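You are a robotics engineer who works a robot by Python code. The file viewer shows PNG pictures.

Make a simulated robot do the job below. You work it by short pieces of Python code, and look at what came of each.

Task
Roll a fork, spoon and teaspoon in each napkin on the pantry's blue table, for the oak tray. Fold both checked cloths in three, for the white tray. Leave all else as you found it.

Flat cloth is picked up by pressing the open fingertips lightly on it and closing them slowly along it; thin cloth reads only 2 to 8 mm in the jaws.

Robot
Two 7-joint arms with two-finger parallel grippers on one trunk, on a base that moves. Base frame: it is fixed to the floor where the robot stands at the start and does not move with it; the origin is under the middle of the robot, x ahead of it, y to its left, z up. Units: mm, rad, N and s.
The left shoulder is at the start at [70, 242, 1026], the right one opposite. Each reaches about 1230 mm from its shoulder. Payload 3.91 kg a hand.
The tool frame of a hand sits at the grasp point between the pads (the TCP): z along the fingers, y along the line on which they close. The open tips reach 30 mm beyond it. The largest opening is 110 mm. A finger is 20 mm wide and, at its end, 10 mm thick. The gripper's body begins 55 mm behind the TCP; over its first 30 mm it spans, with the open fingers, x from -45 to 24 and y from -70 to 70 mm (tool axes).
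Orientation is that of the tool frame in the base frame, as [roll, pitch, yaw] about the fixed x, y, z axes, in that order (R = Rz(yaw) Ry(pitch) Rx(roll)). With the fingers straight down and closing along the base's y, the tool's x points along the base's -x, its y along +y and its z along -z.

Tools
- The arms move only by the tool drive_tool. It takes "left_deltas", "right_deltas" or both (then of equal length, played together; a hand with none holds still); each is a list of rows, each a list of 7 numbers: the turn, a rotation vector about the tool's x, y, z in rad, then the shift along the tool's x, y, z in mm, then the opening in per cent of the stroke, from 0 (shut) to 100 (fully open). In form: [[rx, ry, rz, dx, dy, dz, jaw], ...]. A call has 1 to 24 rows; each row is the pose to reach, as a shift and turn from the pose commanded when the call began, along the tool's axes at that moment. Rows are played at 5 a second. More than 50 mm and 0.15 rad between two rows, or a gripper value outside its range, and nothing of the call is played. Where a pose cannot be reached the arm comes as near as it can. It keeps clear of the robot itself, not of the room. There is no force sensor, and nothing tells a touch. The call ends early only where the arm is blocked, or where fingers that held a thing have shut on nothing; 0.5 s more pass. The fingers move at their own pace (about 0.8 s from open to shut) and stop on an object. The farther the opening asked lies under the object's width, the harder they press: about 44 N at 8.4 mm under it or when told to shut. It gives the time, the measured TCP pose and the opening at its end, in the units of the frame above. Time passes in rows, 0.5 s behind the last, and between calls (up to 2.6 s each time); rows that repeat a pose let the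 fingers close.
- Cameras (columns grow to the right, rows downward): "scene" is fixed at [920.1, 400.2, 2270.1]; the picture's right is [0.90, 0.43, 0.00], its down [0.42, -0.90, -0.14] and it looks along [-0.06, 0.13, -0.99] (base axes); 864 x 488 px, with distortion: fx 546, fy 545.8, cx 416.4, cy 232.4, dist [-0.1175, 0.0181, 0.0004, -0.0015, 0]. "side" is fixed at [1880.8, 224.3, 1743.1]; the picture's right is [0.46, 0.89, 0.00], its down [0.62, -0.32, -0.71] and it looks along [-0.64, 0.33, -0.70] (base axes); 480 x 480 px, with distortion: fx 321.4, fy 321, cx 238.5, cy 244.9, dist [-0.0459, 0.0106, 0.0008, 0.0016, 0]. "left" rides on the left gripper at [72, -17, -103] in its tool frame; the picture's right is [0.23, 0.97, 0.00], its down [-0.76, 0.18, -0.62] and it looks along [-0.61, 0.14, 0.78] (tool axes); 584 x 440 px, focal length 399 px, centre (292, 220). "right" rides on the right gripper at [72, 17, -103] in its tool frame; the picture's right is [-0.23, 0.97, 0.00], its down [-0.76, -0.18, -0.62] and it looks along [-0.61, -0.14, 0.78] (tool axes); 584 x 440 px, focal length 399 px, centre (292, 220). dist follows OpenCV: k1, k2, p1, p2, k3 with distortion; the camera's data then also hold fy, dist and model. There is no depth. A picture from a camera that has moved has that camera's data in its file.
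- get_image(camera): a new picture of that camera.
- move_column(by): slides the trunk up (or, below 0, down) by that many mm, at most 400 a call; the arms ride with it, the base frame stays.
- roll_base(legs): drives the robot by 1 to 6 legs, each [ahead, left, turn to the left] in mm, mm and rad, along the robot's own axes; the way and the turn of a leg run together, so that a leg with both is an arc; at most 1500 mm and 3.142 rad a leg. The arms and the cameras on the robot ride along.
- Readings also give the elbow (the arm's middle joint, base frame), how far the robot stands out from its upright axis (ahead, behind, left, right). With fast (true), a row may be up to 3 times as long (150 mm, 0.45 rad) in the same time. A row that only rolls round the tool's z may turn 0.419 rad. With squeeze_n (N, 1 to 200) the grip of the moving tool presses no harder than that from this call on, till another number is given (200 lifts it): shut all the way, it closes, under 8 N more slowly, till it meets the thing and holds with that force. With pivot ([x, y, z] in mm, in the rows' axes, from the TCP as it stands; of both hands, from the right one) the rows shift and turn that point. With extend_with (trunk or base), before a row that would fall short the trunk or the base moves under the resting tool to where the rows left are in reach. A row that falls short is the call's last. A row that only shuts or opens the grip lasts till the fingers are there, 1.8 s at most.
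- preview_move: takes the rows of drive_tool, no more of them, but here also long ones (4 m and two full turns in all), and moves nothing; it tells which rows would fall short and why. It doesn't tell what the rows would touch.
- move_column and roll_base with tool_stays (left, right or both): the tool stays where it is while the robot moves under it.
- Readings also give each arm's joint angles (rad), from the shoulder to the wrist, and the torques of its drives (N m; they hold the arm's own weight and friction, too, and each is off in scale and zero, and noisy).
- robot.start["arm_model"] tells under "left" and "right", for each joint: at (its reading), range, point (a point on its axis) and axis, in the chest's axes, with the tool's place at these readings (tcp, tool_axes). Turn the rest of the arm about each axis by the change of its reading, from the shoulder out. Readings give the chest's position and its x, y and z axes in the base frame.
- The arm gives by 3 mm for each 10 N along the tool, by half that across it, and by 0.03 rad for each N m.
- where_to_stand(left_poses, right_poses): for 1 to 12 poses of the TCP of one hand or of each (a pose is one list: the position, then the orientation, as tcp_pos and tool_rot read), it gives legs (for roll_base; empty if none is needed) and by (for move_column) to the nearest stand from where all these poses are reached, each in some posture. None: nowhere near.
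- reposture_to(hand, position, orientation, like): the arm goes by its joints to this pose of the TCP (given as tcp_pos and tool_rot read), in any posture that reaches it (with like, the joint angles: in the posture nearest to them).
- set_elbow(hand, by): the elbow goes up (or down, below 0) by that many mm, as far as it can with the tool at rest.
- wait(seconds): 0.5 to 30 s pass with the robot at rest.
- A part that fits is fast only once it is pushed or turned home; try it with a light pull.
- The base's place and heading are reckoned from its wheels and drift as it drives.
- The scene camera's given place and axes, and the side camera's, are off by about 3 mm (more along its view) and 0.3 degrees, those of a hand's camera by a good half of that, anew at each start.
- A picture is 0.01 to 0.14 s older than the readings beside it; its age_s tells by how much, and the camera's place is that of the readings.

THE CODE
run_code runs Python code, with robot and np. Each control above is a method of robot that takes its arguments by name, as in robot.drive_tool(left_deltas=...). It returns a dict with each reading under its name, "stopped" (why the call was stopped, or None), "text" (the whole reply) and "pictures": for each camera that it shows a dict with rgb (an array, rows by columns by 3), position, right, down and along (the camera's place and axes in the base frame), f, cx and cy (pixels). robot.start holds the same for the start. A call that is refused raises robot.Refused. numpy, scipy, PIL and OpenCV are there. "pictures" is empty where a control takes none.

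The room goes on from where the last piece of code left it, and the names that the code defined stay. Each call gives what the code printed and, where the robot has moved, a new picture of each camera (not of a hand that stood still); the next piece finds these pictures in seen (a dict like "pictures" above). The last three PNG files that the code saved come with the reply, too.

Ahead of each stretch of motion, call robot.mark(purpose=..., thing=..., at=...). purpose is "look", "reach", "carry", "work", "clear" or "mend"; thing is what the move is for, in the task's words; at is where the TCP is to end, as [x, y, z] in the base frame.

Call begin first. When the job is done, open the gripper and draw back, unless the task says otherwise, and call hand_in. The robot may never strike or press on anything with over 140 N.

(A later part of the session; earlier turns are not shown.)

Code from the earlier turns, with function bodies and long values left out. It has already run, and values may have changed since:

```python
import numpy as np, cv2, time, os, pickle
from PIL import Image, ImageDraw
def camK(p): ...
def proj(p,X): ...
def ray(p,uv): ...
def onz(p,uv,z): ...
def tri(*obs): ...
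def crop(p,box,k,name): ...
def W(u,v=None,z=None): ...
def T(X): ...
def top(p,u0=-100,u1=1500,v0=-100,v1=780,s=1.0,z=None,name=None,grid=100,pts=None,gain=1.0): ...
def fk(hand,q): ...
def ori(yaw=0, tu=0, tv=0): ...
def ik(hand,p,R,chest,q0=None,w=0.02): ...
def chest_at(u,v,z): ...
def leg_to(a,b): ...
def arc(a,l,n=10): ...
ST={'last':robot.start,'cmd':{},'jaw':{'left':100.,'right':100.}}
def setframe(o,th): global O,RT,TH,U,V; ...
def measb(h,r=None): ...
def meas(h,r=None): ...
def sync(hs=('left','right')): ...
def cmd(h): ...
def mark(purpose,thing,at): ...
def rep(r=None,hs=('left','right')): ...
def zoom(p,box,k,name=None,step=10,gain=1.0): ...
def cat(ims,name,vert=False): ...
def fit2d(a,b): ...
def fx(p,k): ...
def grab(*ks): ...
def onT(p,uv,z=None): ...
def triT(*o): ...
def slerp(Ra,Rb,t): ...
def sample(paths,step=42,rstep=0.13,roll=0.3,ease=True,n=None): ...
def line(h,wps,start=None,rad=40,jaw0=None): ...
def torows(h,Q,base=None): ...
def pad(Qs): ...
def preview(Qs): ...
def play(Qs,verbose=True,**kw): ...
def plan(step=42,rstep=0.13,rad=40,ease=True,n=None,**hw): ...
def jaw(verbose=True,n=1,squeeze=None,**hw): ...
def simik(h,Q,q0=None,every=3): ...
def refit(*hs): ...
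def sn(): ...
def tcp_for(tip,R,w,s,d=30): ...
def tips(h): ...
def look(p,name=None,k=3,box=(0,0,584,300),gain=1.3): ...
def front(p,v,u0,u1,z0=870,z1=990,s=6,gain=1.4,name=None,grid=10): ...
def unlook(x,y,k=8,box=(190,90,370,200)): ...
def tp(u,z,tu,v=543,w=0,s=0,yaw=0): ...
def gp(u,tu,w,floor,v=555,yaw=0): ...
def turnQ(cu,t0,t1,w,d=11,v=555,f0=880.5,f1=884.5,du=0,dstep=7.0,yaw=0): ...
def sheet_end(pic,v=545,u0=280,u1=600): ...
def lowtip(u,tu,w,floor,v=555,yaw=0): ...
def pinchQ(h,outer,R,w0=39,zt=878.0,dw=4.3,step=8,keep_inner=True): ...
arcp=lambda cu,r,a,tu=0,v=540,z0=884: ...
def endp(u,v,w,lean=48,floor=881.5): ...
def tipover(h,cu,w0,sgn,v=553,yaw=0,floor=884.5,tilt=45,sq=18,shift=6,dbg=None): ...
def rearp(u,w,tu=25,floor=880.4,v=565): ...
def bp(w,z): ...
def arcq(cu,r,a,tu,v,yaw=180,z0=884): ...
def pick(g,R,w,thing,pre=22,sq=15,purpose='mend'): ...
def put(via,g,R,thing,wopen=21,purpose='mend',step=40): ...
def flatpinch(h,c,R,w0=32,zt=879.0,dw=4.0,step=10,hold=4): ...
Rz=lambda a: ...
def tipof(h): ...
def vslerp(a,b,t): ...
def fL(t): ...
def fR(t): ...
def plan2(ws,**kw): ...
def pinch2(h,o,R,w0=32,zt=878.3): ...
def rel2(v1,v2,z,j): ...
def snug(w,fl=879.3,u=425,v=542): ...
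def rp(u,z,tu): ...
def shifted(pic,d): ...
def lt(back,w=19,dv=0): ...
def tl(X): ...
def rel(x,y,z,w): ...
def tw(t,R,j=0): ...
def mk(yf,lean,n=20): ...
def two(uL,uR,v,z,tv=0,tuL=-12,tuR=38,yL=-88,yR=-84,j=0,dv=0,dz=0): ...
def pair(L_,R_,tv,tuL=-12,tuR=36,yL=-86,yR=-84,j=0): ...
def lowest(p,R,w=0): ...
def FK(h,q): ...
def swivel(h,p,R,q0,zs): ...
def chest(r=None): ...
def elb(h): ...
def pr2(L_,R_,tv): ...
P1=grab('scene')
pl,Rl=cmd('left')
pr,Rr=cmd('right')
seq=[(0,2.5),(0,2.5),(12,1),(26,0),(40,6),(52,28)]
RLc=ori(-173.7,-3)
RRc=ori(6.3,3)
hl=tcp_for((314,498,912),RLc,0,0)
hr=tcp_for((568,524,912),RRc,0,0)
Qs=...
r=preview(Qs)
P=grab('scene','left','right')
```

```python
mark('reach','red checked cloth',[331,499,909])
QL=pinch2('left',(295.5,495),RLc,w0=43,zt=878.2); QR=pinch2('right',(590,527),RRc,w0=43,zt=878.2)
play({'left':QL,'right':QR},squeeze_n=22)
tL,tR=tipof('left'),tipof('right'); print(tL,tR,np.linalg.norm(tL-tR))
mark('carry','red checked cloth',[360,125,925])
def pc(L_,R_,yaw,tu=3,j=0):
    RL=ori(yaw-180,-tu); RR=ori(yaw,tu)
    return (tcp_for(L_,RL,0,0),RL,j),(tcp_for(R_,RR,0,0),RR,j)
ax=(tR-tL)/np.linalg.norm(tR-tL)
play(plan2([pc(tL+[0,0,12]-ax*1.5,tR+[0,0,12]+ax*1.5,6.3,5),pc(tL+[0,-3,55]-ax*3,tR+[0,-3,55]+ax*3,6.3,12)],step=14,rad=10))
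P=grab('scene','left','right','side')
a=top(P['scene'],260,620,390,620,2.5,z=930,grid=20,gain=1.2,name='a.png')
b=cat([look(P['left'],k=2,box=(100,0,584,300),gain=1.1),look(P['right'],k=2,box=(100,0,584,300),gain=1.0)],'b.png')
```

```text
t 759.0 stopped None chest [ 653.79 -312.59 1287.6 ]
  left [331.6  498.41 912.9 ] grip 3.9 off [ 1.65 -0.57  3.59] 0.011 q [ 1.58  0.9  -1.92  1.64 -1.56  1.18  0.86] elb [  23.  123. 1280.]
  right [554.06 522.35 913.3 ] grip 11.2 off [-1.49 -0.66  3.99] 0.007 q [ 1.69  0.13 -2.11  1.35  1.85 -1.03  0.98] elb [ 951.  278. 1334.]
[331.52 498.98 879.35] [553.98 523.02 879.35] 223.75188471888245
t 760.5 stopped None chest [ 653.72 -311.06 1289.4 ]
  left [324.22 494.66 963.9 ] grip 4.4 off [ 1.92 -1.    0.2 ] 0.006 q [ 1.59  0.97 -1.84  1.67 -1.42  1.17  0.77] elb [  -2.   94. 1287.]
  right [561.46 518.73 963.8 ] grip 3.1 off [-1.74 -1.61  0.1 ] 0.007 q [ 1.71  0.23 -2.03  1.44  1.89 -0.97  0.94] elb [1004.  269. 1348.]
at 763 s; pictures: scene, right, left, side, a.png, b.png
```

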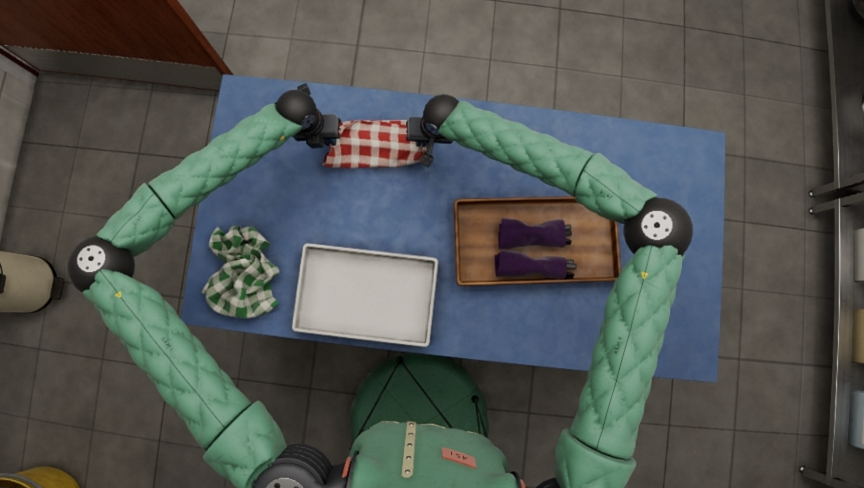

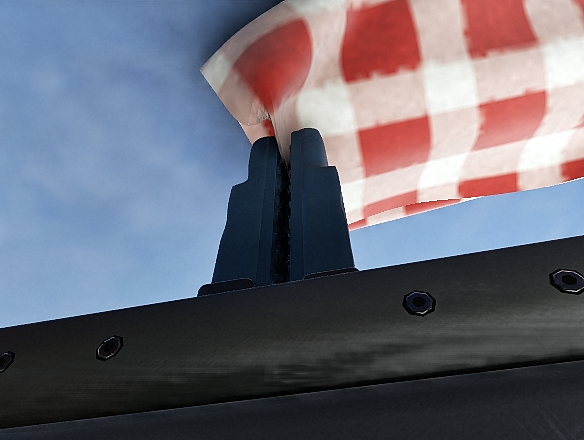

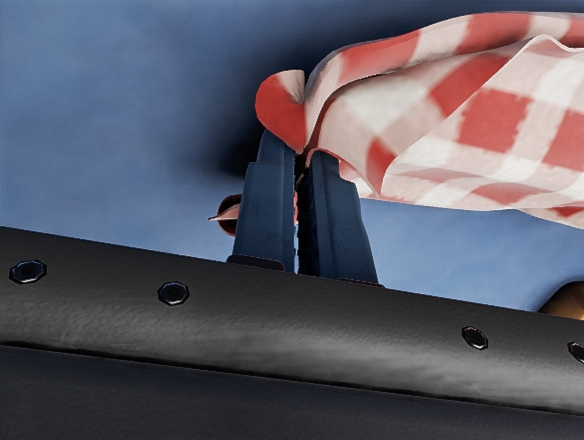

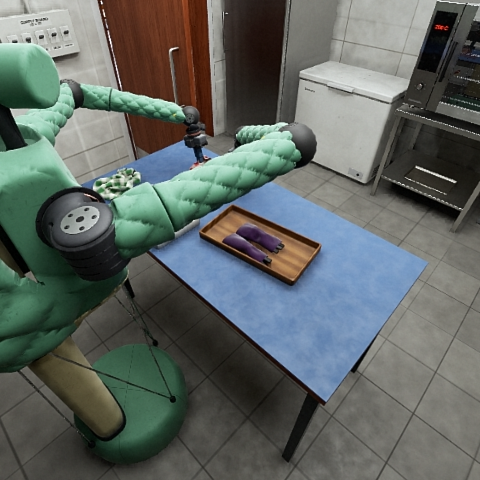

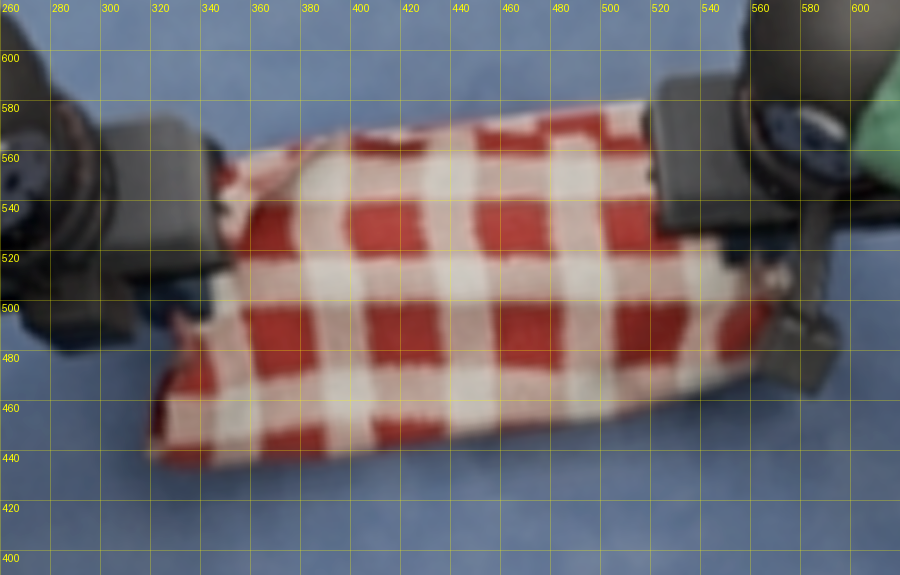

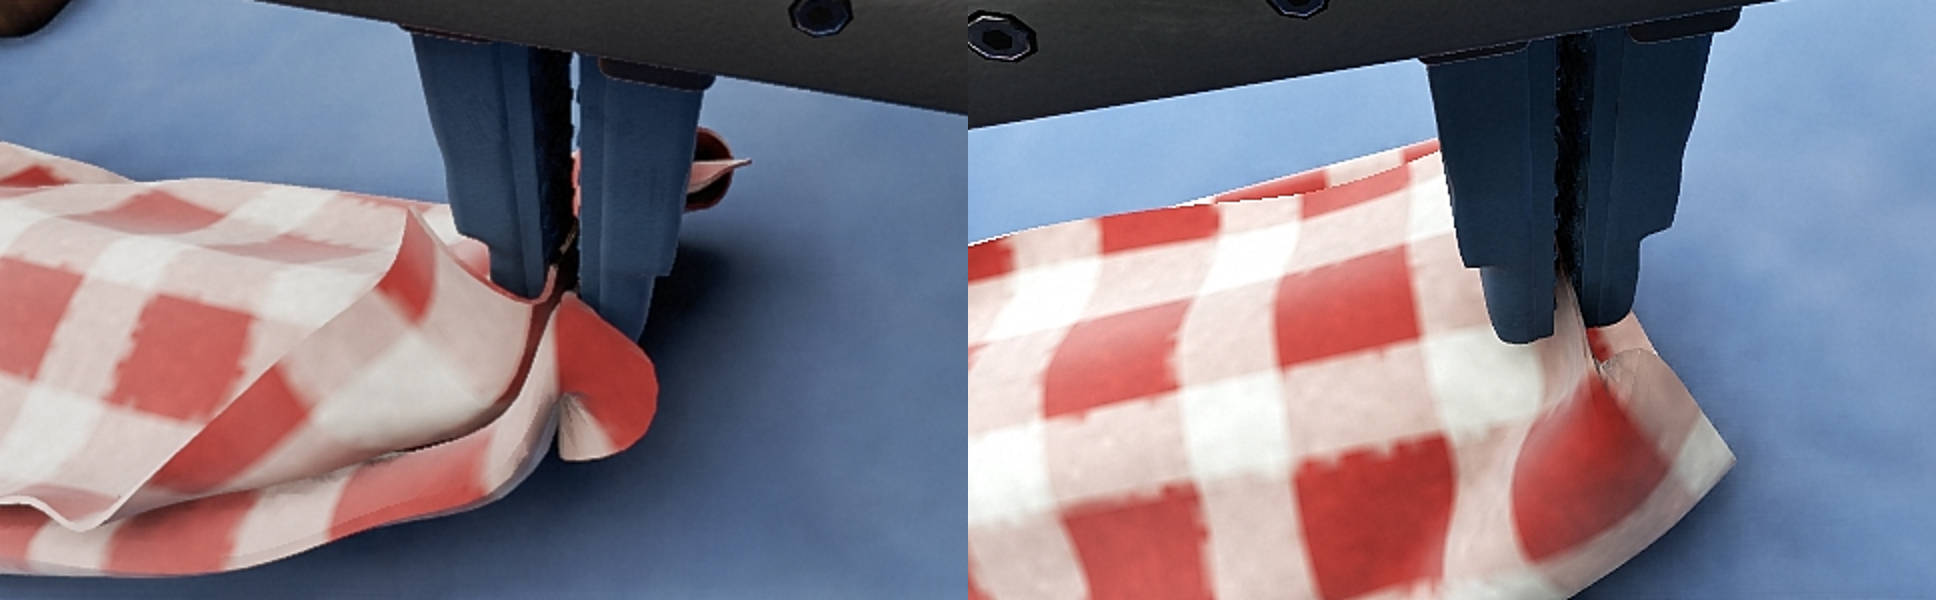

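```python
half=np.linalg.norm(tL-tR)/2+1.0
def at(c,yaw,tu=12,j=0,h=None):
    a=np.array([np.cos(np.radians(yaw)),np.sin(np.radians(yaw)),0])*(half if h is None else h); c=np.array(c,float)
    return pc(c-a,c+a,yaw,tu,j)
Qs=plan2([at((445,470,985),5.5),at((462,190,990),0.5),at((464,125,945),0)],step=34,rad=40)
r=preview(Qs); assert 'every row' in r['text']
for h in ('left','right'):
    print(h); o=swivel(h,Qs[h][-1][0],Qs[h][-1][1],ST['last'][h+'_joint angles'],(1300,1400))
```

```text
every row is in reach
left
1300 [ 1.85  1.41 -2.22  2.49 -1.75  1.12  1.08] [-110. -116. 1300.]
1400 [ 2.36  1.23 -2.82  2.49 -1.72  0.9   1.13] [ -86.  -74. 1400.]
right
1300 [ 1.62  0.39 -1.92  2.31  1.29 -1.11  1.95] [1085.  256. 1300.]
1400 [ 1.82  0.3  -2.1   2.31  1.34 -0.89  2.02] [1041.  258. 1400.]
at 767 s; pictures: scene, side
```

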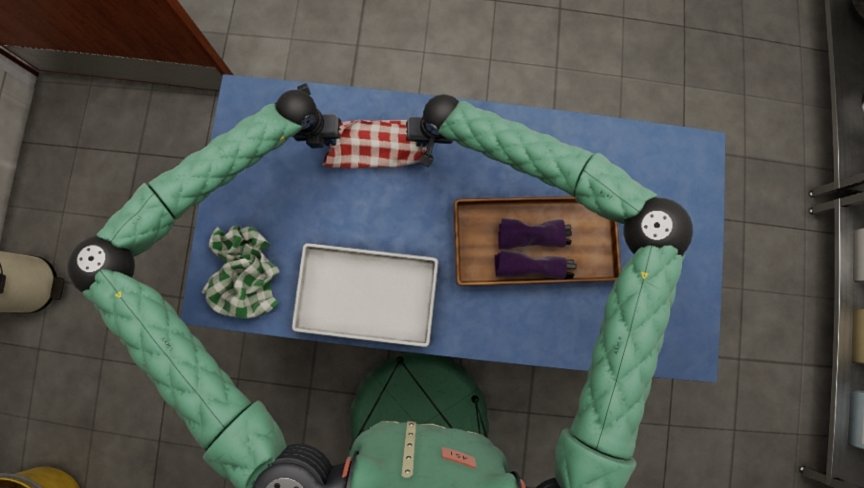

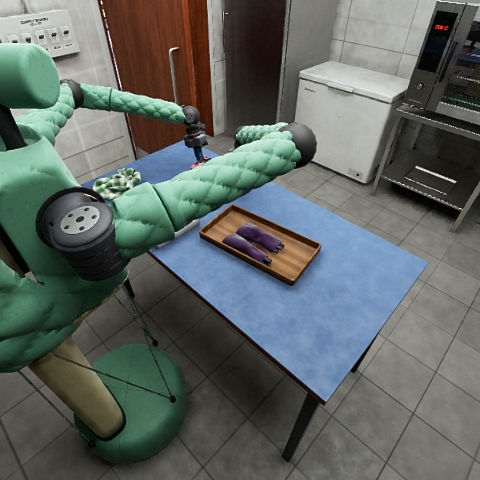

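```python
Qs=plan2([at((445,470,980),5.5,13),at((462,200,980),0.5,16),at((464,126,938),0,16)],step=34,rad=40)
r=preview(Qs); assert 'every row' in r['text']
n_=len(Qs['left'])
play(Qs)
P=grab('scene','left','right','side')
a=top(P['scene'],260,680,-10,270,2.5,z=925,grid=20,gain=1.1,name='a.png')
b=cat([look(P['left'],k=2,box=(100,0,584,300),gain=1.0),look(P['right'],k=2,box=(0,0,584,300),gain=1.0)],'b.png')
```

```text
every row is in reach
t 773.9 stopped None chest [ 653.06 -316.26 1288.2 ]
  left [343.72 124.62 966.7 ] grip 4.2 off [ 0.86 -1.38 -0.14] 0.007 q [ 1.55  1.46 -1.93  2.48 -1.73  1.1   1.02] elb [-115. -146. 1275.]
  right [583.5  125.22 967.3 ] grip 3.1 off [-1.65 -0.78  0.46] 0.009 q [ 1.87  0.3  -2.17  2.33  1.27 -0.75  2.06] elb [1042.  246. 1424.]
at 776 s; pictures: scene, right, left, side, a.png
```

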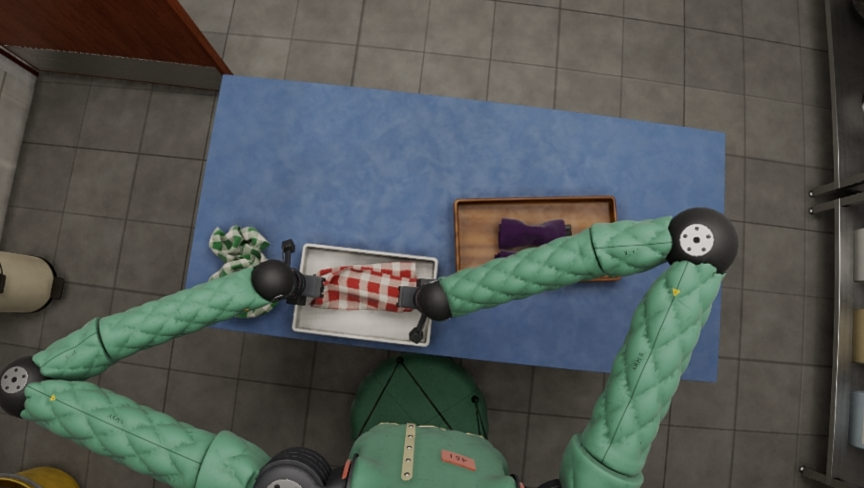

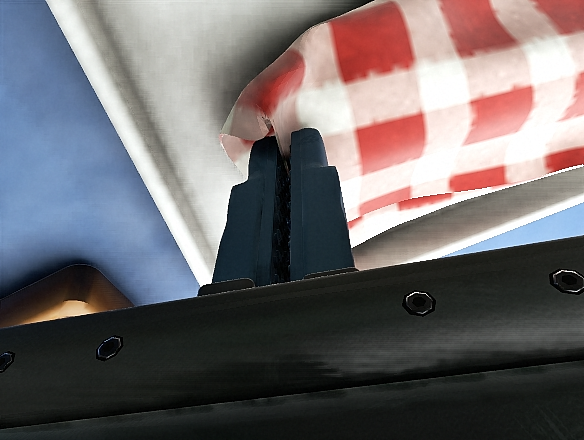

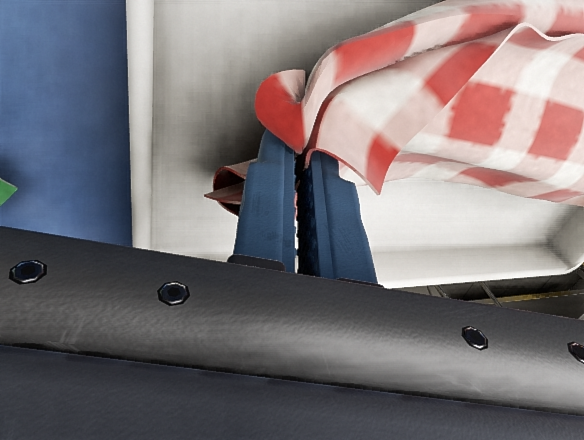

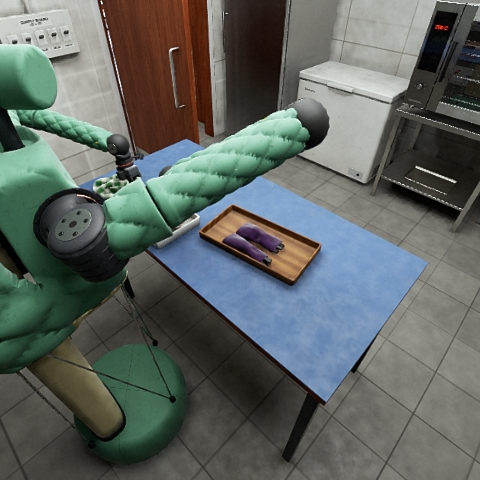

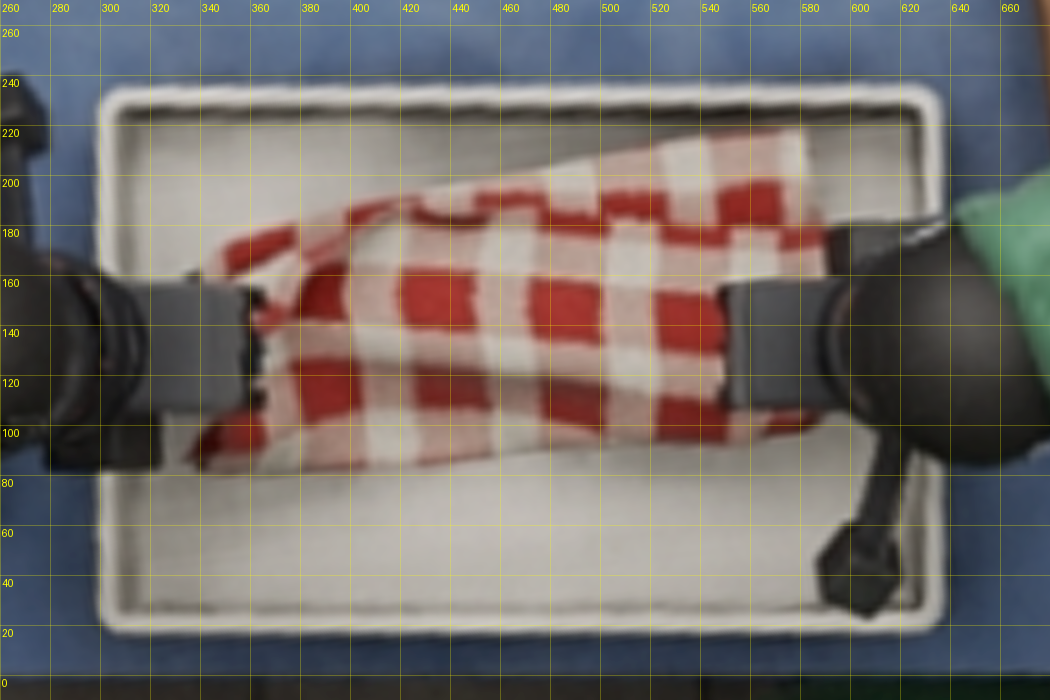

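```python
ims=[]
for z_ in (890,905,920):
    ims.append(cat([top(P['scene'],440,640,40,250,2.6,z=z_,grid=20,gain=1.0),top(P['right'],440,640,40,250,2.6,z=z_,grid=20,gain=0.8)],None,vert=True))
cat(ims,'a.png')
b=look(P['right'],k=3,box=(150,0,584,300),gain=0.8,name='b.png')
```

```text
at 776 s; pictures: a.png, b.png
```

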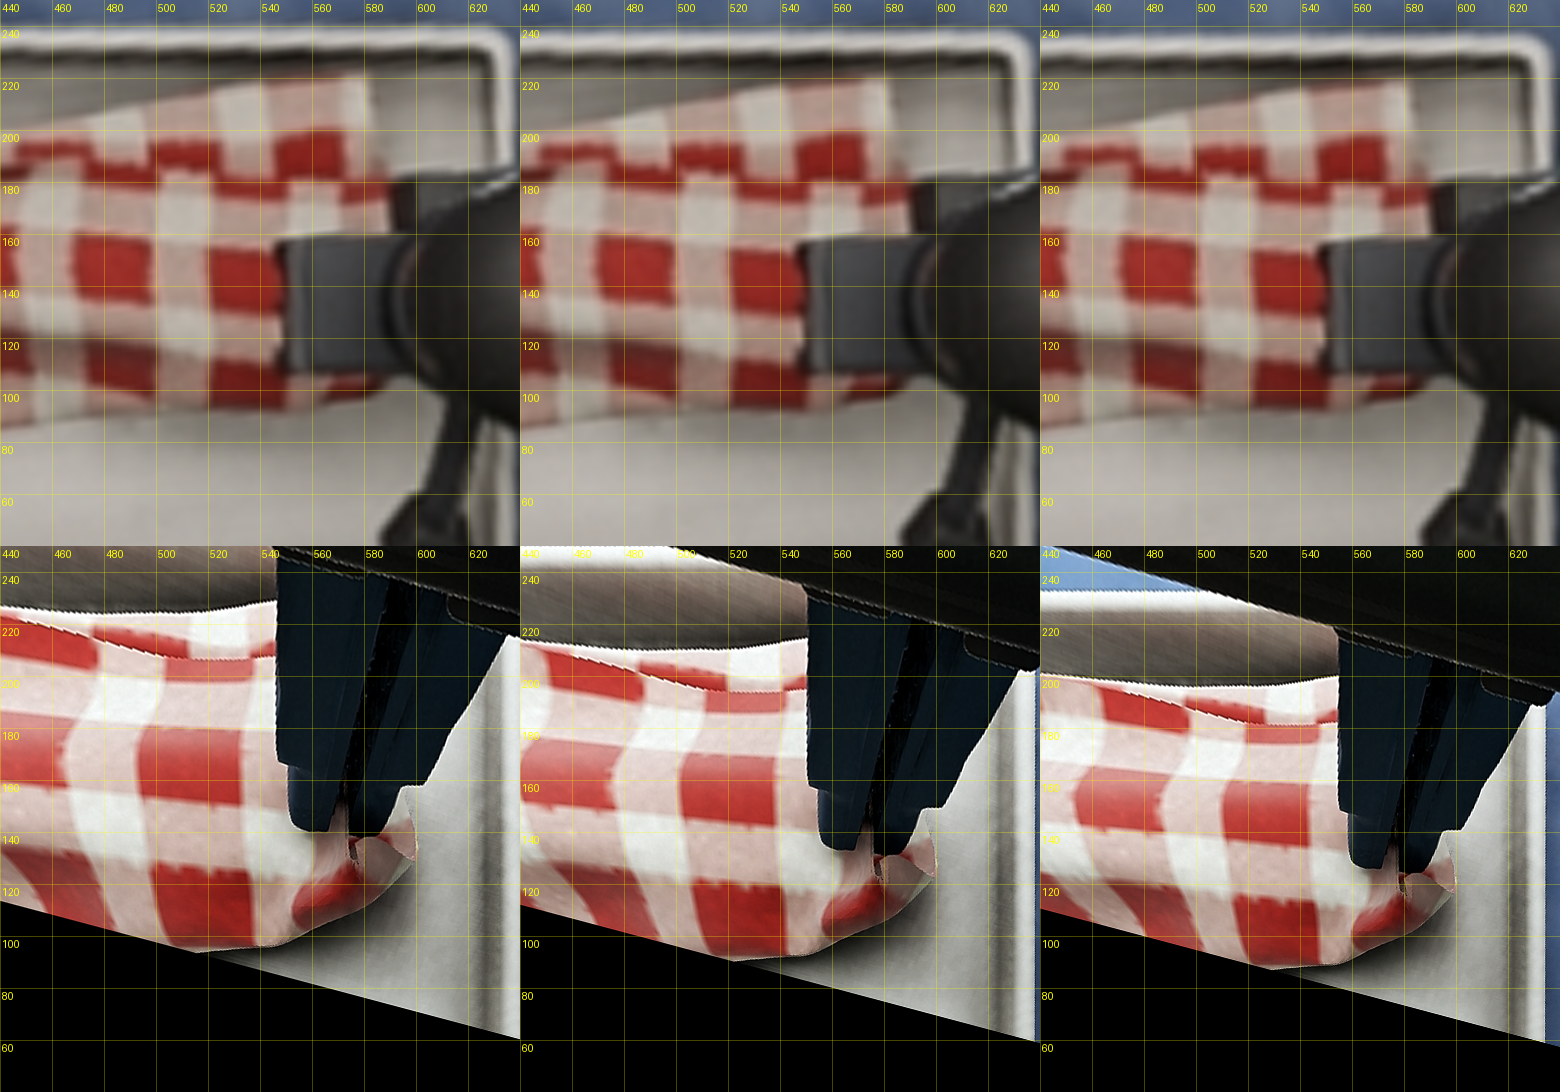

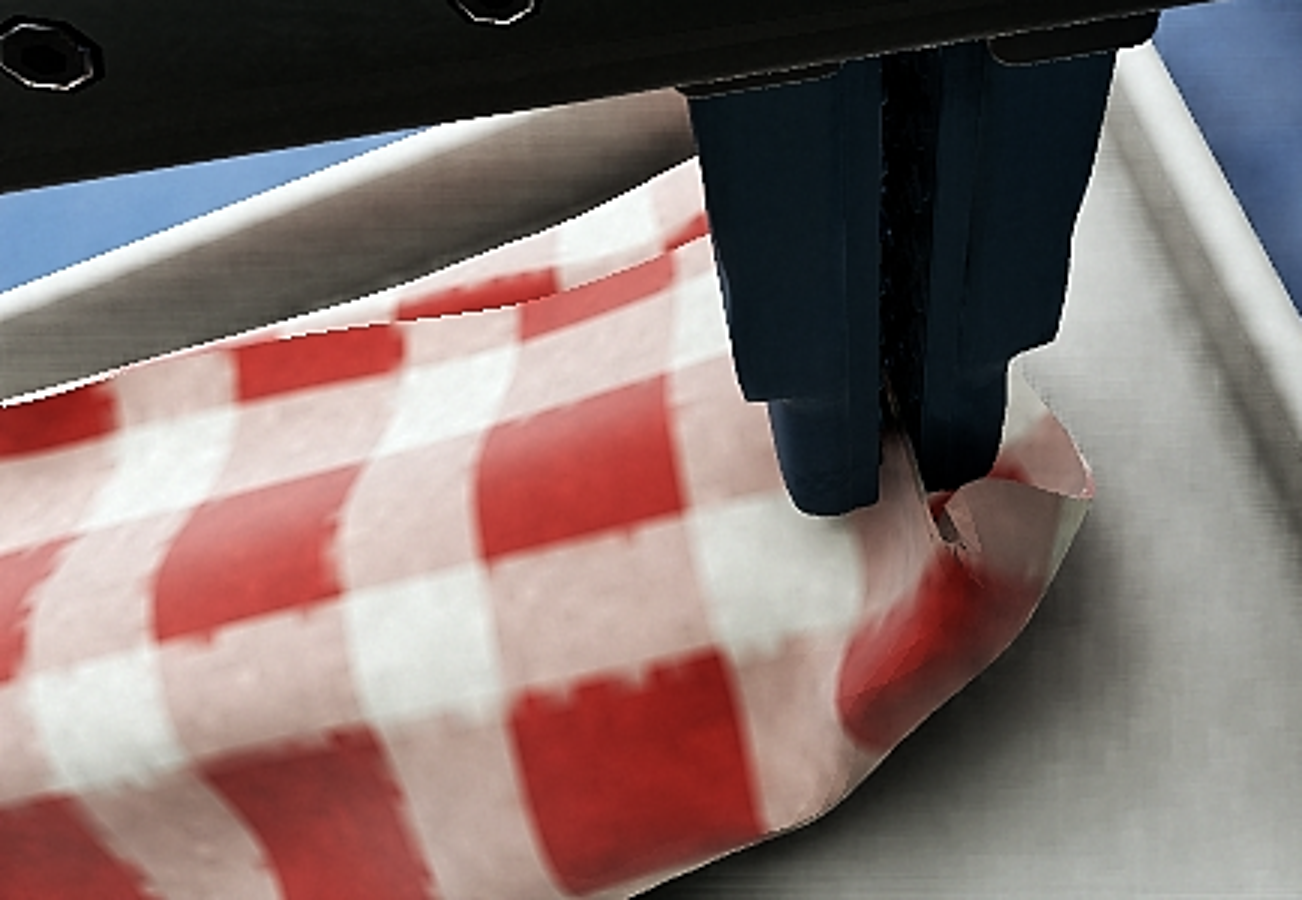

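```python
import inspect
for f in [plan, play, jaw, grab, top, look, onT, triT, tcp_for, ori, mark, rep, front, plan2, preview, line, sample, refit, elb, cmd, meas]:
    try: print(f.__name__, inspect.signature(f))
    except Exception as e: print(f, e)
P=grab('scene','side','left','right')
print(type(P))
rep()
```

```text
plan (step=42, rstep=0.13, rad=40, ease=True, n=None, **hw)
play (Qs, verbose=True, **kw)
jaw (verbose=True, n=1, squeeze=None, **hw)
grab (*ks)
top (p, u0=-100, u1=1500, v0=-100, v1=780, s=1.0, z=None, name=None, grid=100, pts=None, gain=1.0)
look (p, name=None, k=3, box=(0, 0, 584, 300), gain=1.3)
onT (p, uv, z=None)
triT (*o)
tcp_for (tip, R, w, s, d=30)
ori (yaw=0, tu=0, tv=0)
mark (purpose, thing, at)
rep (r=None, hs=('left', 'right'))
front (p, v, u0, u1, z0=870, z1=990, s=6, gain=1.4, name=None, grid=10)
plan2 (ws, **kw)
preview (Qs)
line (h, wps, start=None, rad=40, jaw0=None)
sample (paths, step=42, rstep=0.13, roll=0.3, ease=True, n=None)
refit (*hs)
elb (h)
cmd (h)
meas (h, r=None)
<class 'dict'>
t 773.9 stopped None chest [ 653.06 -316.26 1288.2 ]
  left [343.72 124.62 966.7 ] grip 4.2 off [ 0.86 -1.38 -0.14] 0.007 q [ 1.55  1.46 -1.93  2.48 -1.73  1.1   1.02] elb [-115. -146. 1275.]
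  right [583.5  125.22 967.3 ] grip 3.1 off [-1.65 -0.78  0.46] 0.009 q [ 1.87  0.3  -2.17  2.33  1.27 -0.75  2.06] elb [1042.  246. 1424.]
at 782 s; pictures: none, as the robot has not moved
```

```python
a=top(P['scene'],250,700,-30,300,s=2.5,z=900,grid=50)
b=zoom(P['side'],(130,150,290,290),6,step=20)
cat([a,b],'a.png')
l=look(P['left'],k=2,box=(0,0,584,440)); r=look(P['right'],k=2,box=(0,0,584,440))
cat([l,r],'b.png')
Image.fromarray(P['scene']['rgb']).resize((1728,976),Image.BICUBIC).save('c.png')
```

```text
at 782 s; pictures: c.png
```

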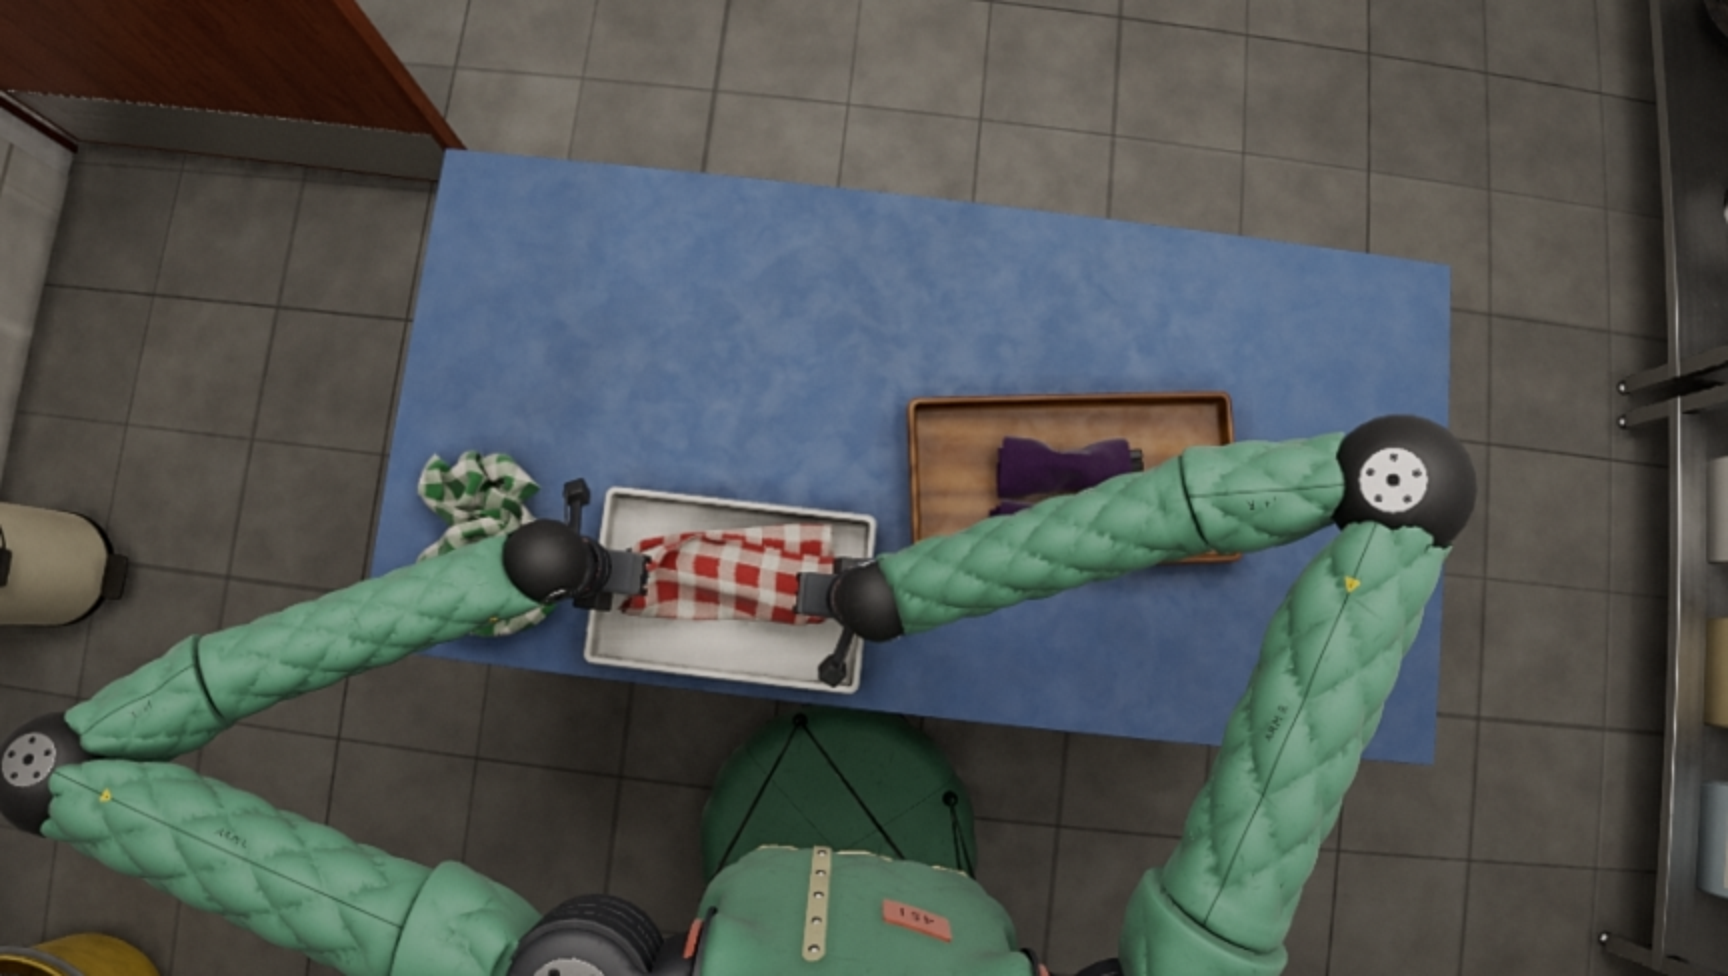

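View /workdir/runs/start0/a.png

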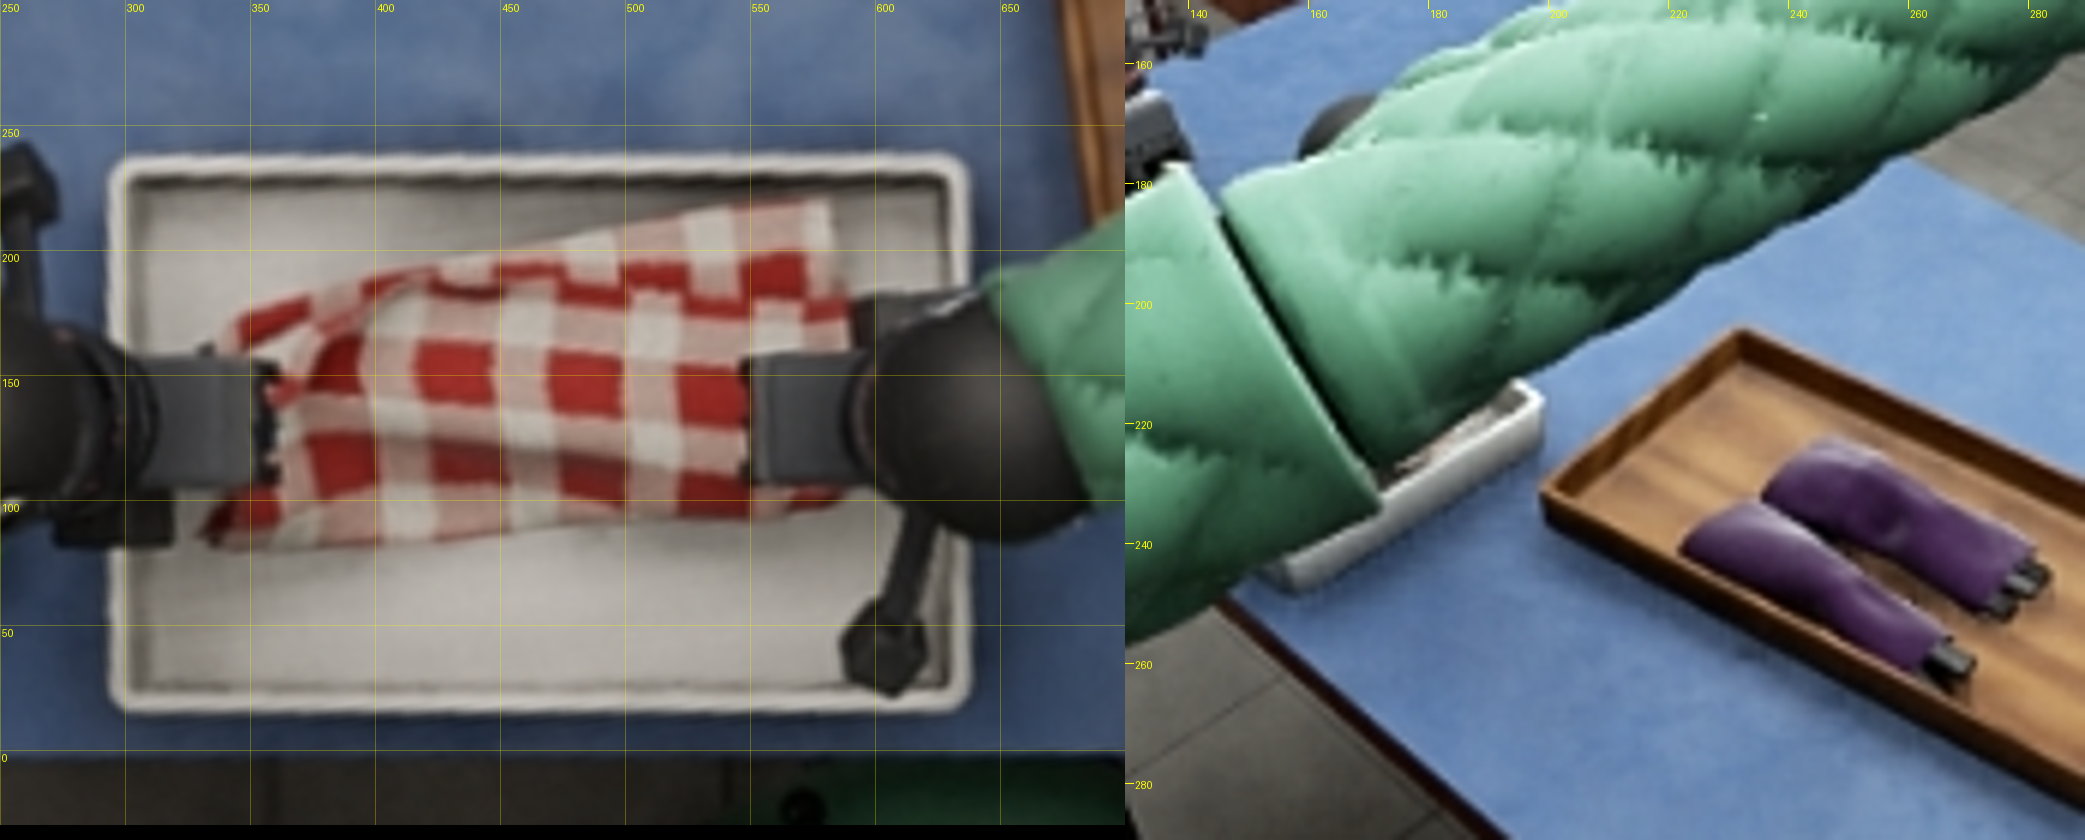

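View /workdir/runs/start0/b.png

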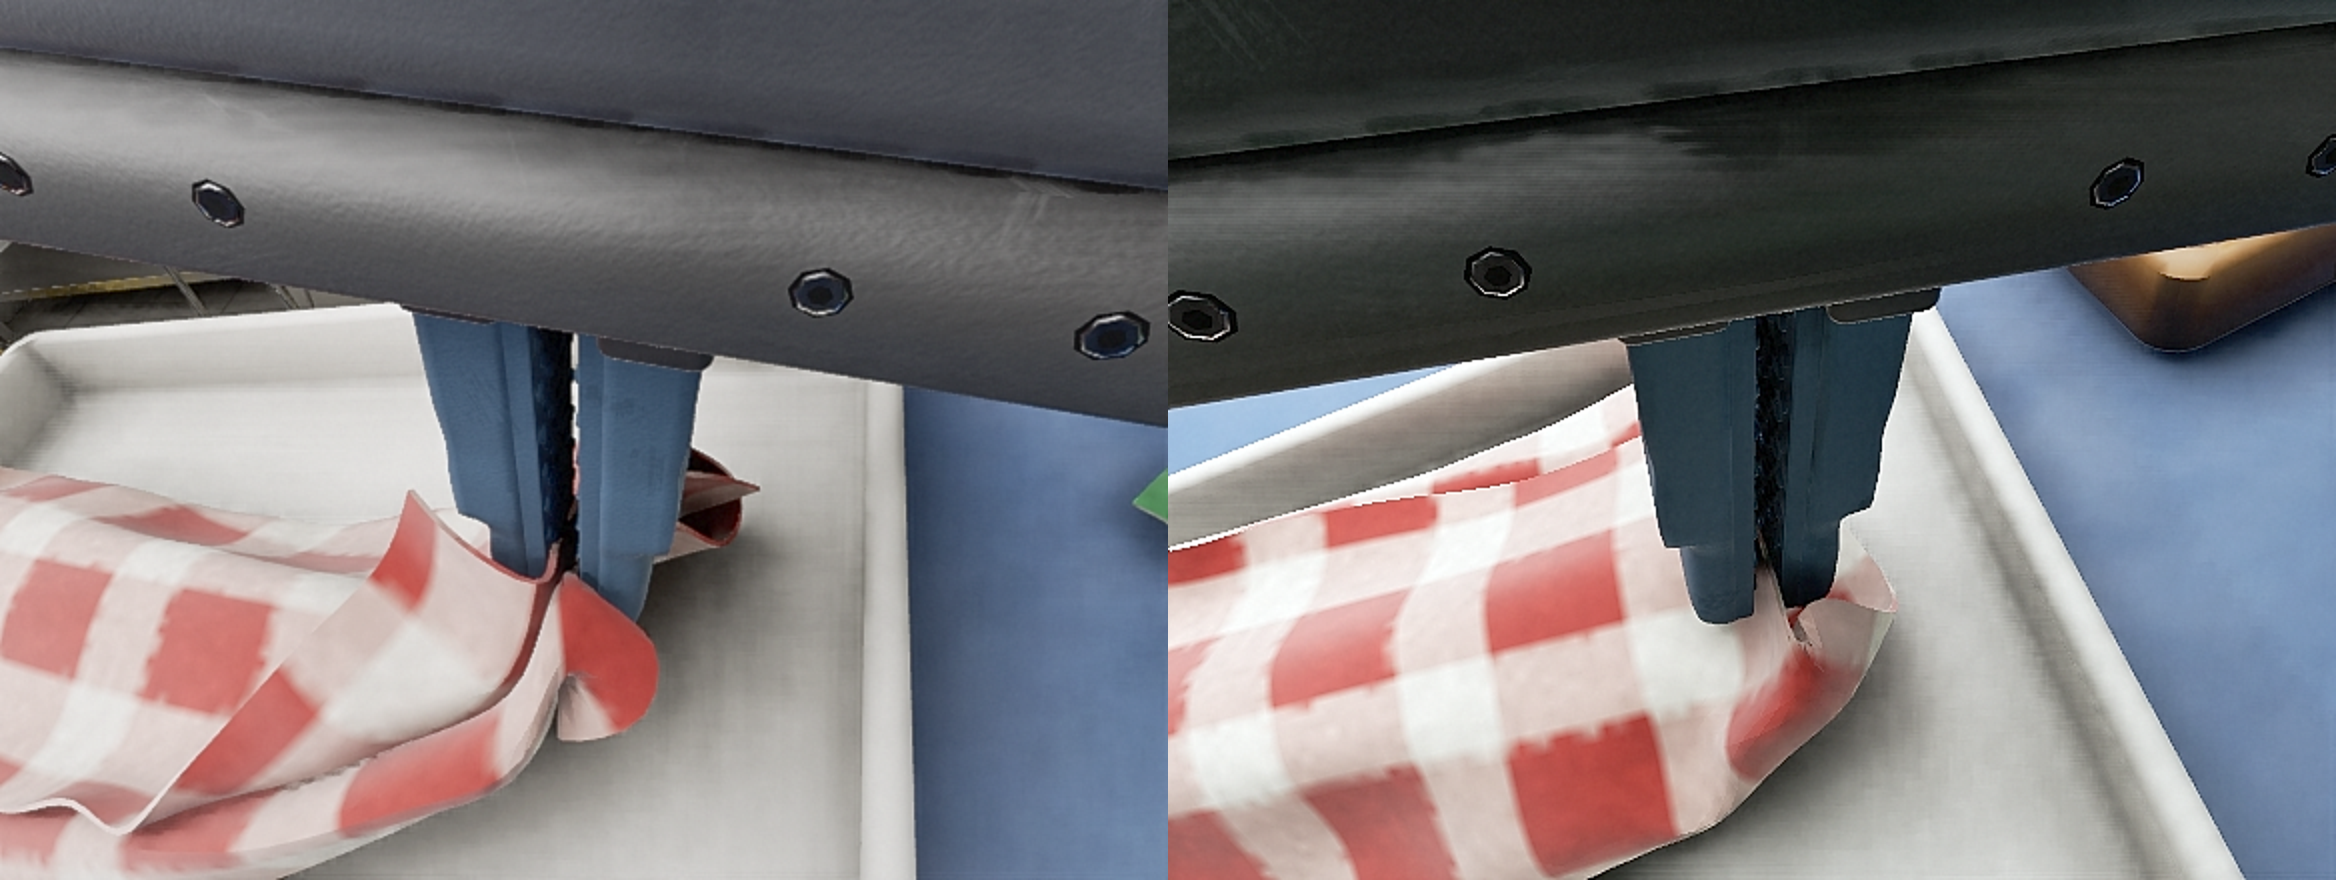

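```python
ws=[pc((351,122,930),(577,104,930),0,16), pc((351,122,913),(577,102,913),0,16), pc((351,123,902),(577,114,902),0,16), pc((351,123,896),(577,125,896),0,16)]
Qs=plan2(ws,step=9,rad=10)
print(len(Qs['left']), preview(Qs)['text'][:300])
mark('carry','red checked cloth',(577,125,925))
play(Qs)
P=grab('scene','side','left','right')
a=top(P['scene'],250,700,-30,300,s=2.5,z=890,grid=50,name='a.png')
l=look(P['left'],k=2,box=(0,0,584,300)); r=look(P['right'],k=2,box=(0,0,584,300))
cat([l,r],'b.png')
```

```text
every row is in reach
9 every row is in reach
t 787.0 stopped None chest [ 654.1  -316.33 1289.5 ]
  left [344.41 122.76 926.9 ] grip 4.2 off [ 1.68 -0.24  2.06] 0.009 q [ 1.48  1.44 -1.96  2.45 -1.81  1.03  1.03] elb [-112. -135. 1267.]
  right [584.51 124.2  927.5 ] grip 3.1 off [-0.76 -0.8   2.66] 0.010 q [ 1.8   0.29 -2.2   2.3   1.17 -0.75  2.09] elb [1036.  256. 1388.]
at 787 s; pictures: scene, right, left, side, a.png
```

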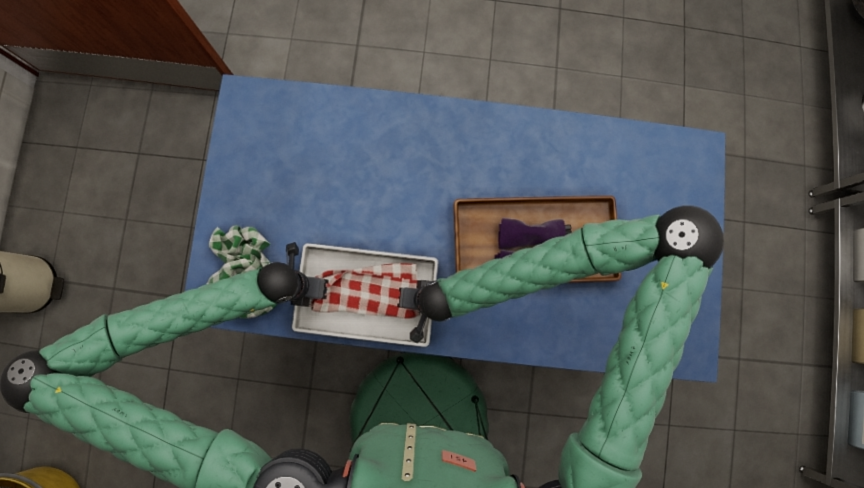

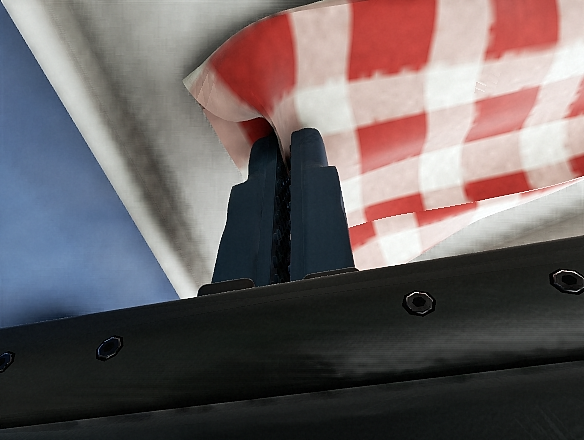

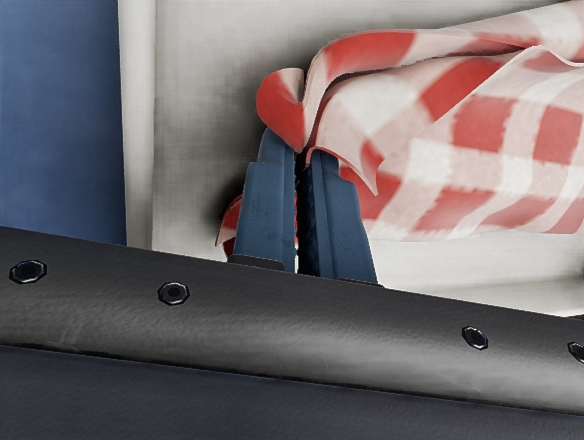

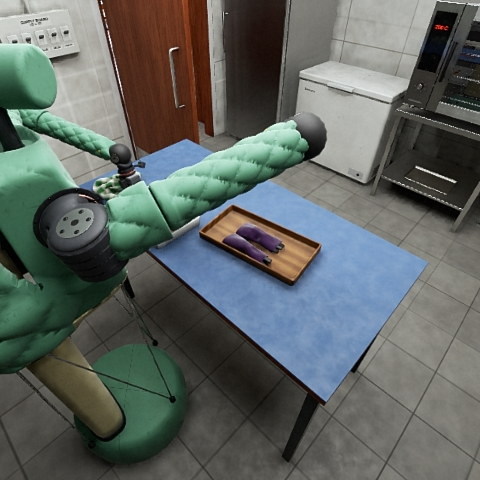

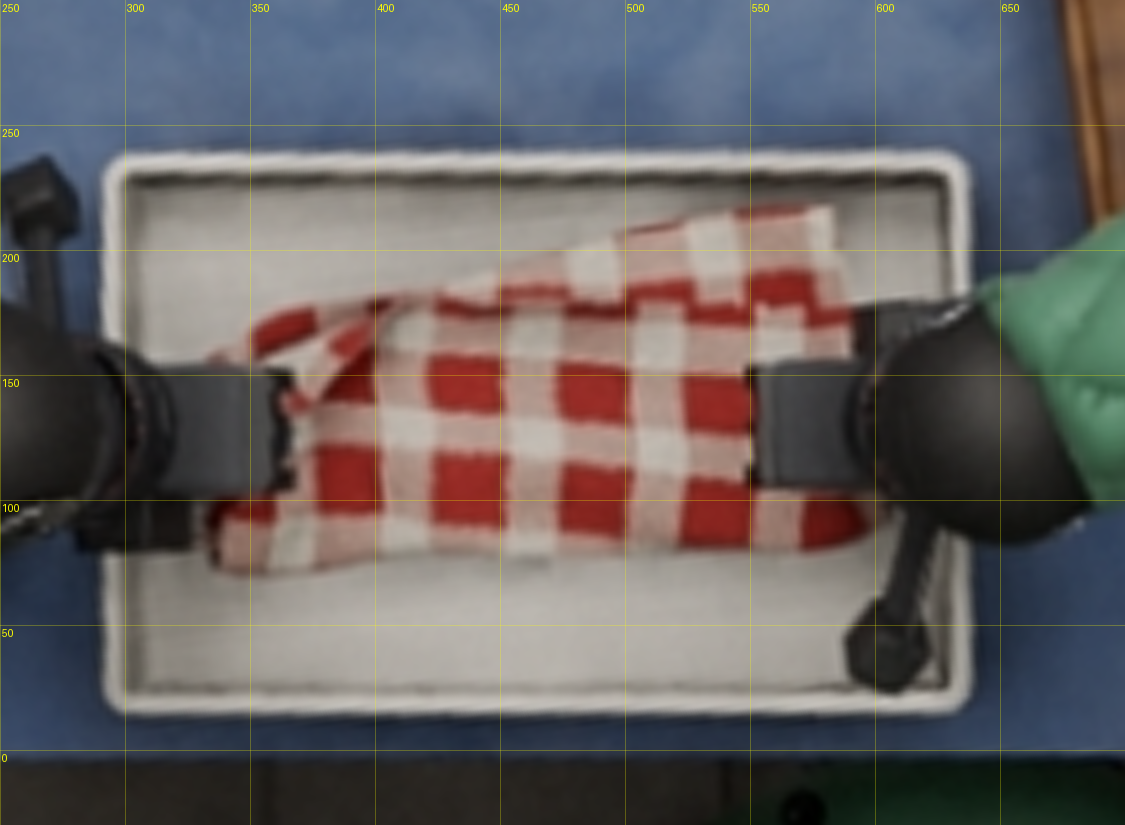

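```python
l=look(P['left'],k=3,box=(0,0,584,300),gain=0.8); r=look(P['right'],k=3,box=(0,0,584,300),gain=0.8)
cat([l,r],'b.png',vert=True)
a=top(P['right'],400,660,20,260,s=4,z=895,grid=20,name='a.png',gain=0.8)
```

```text
at 787 s; pictures: b.png, a.png
```

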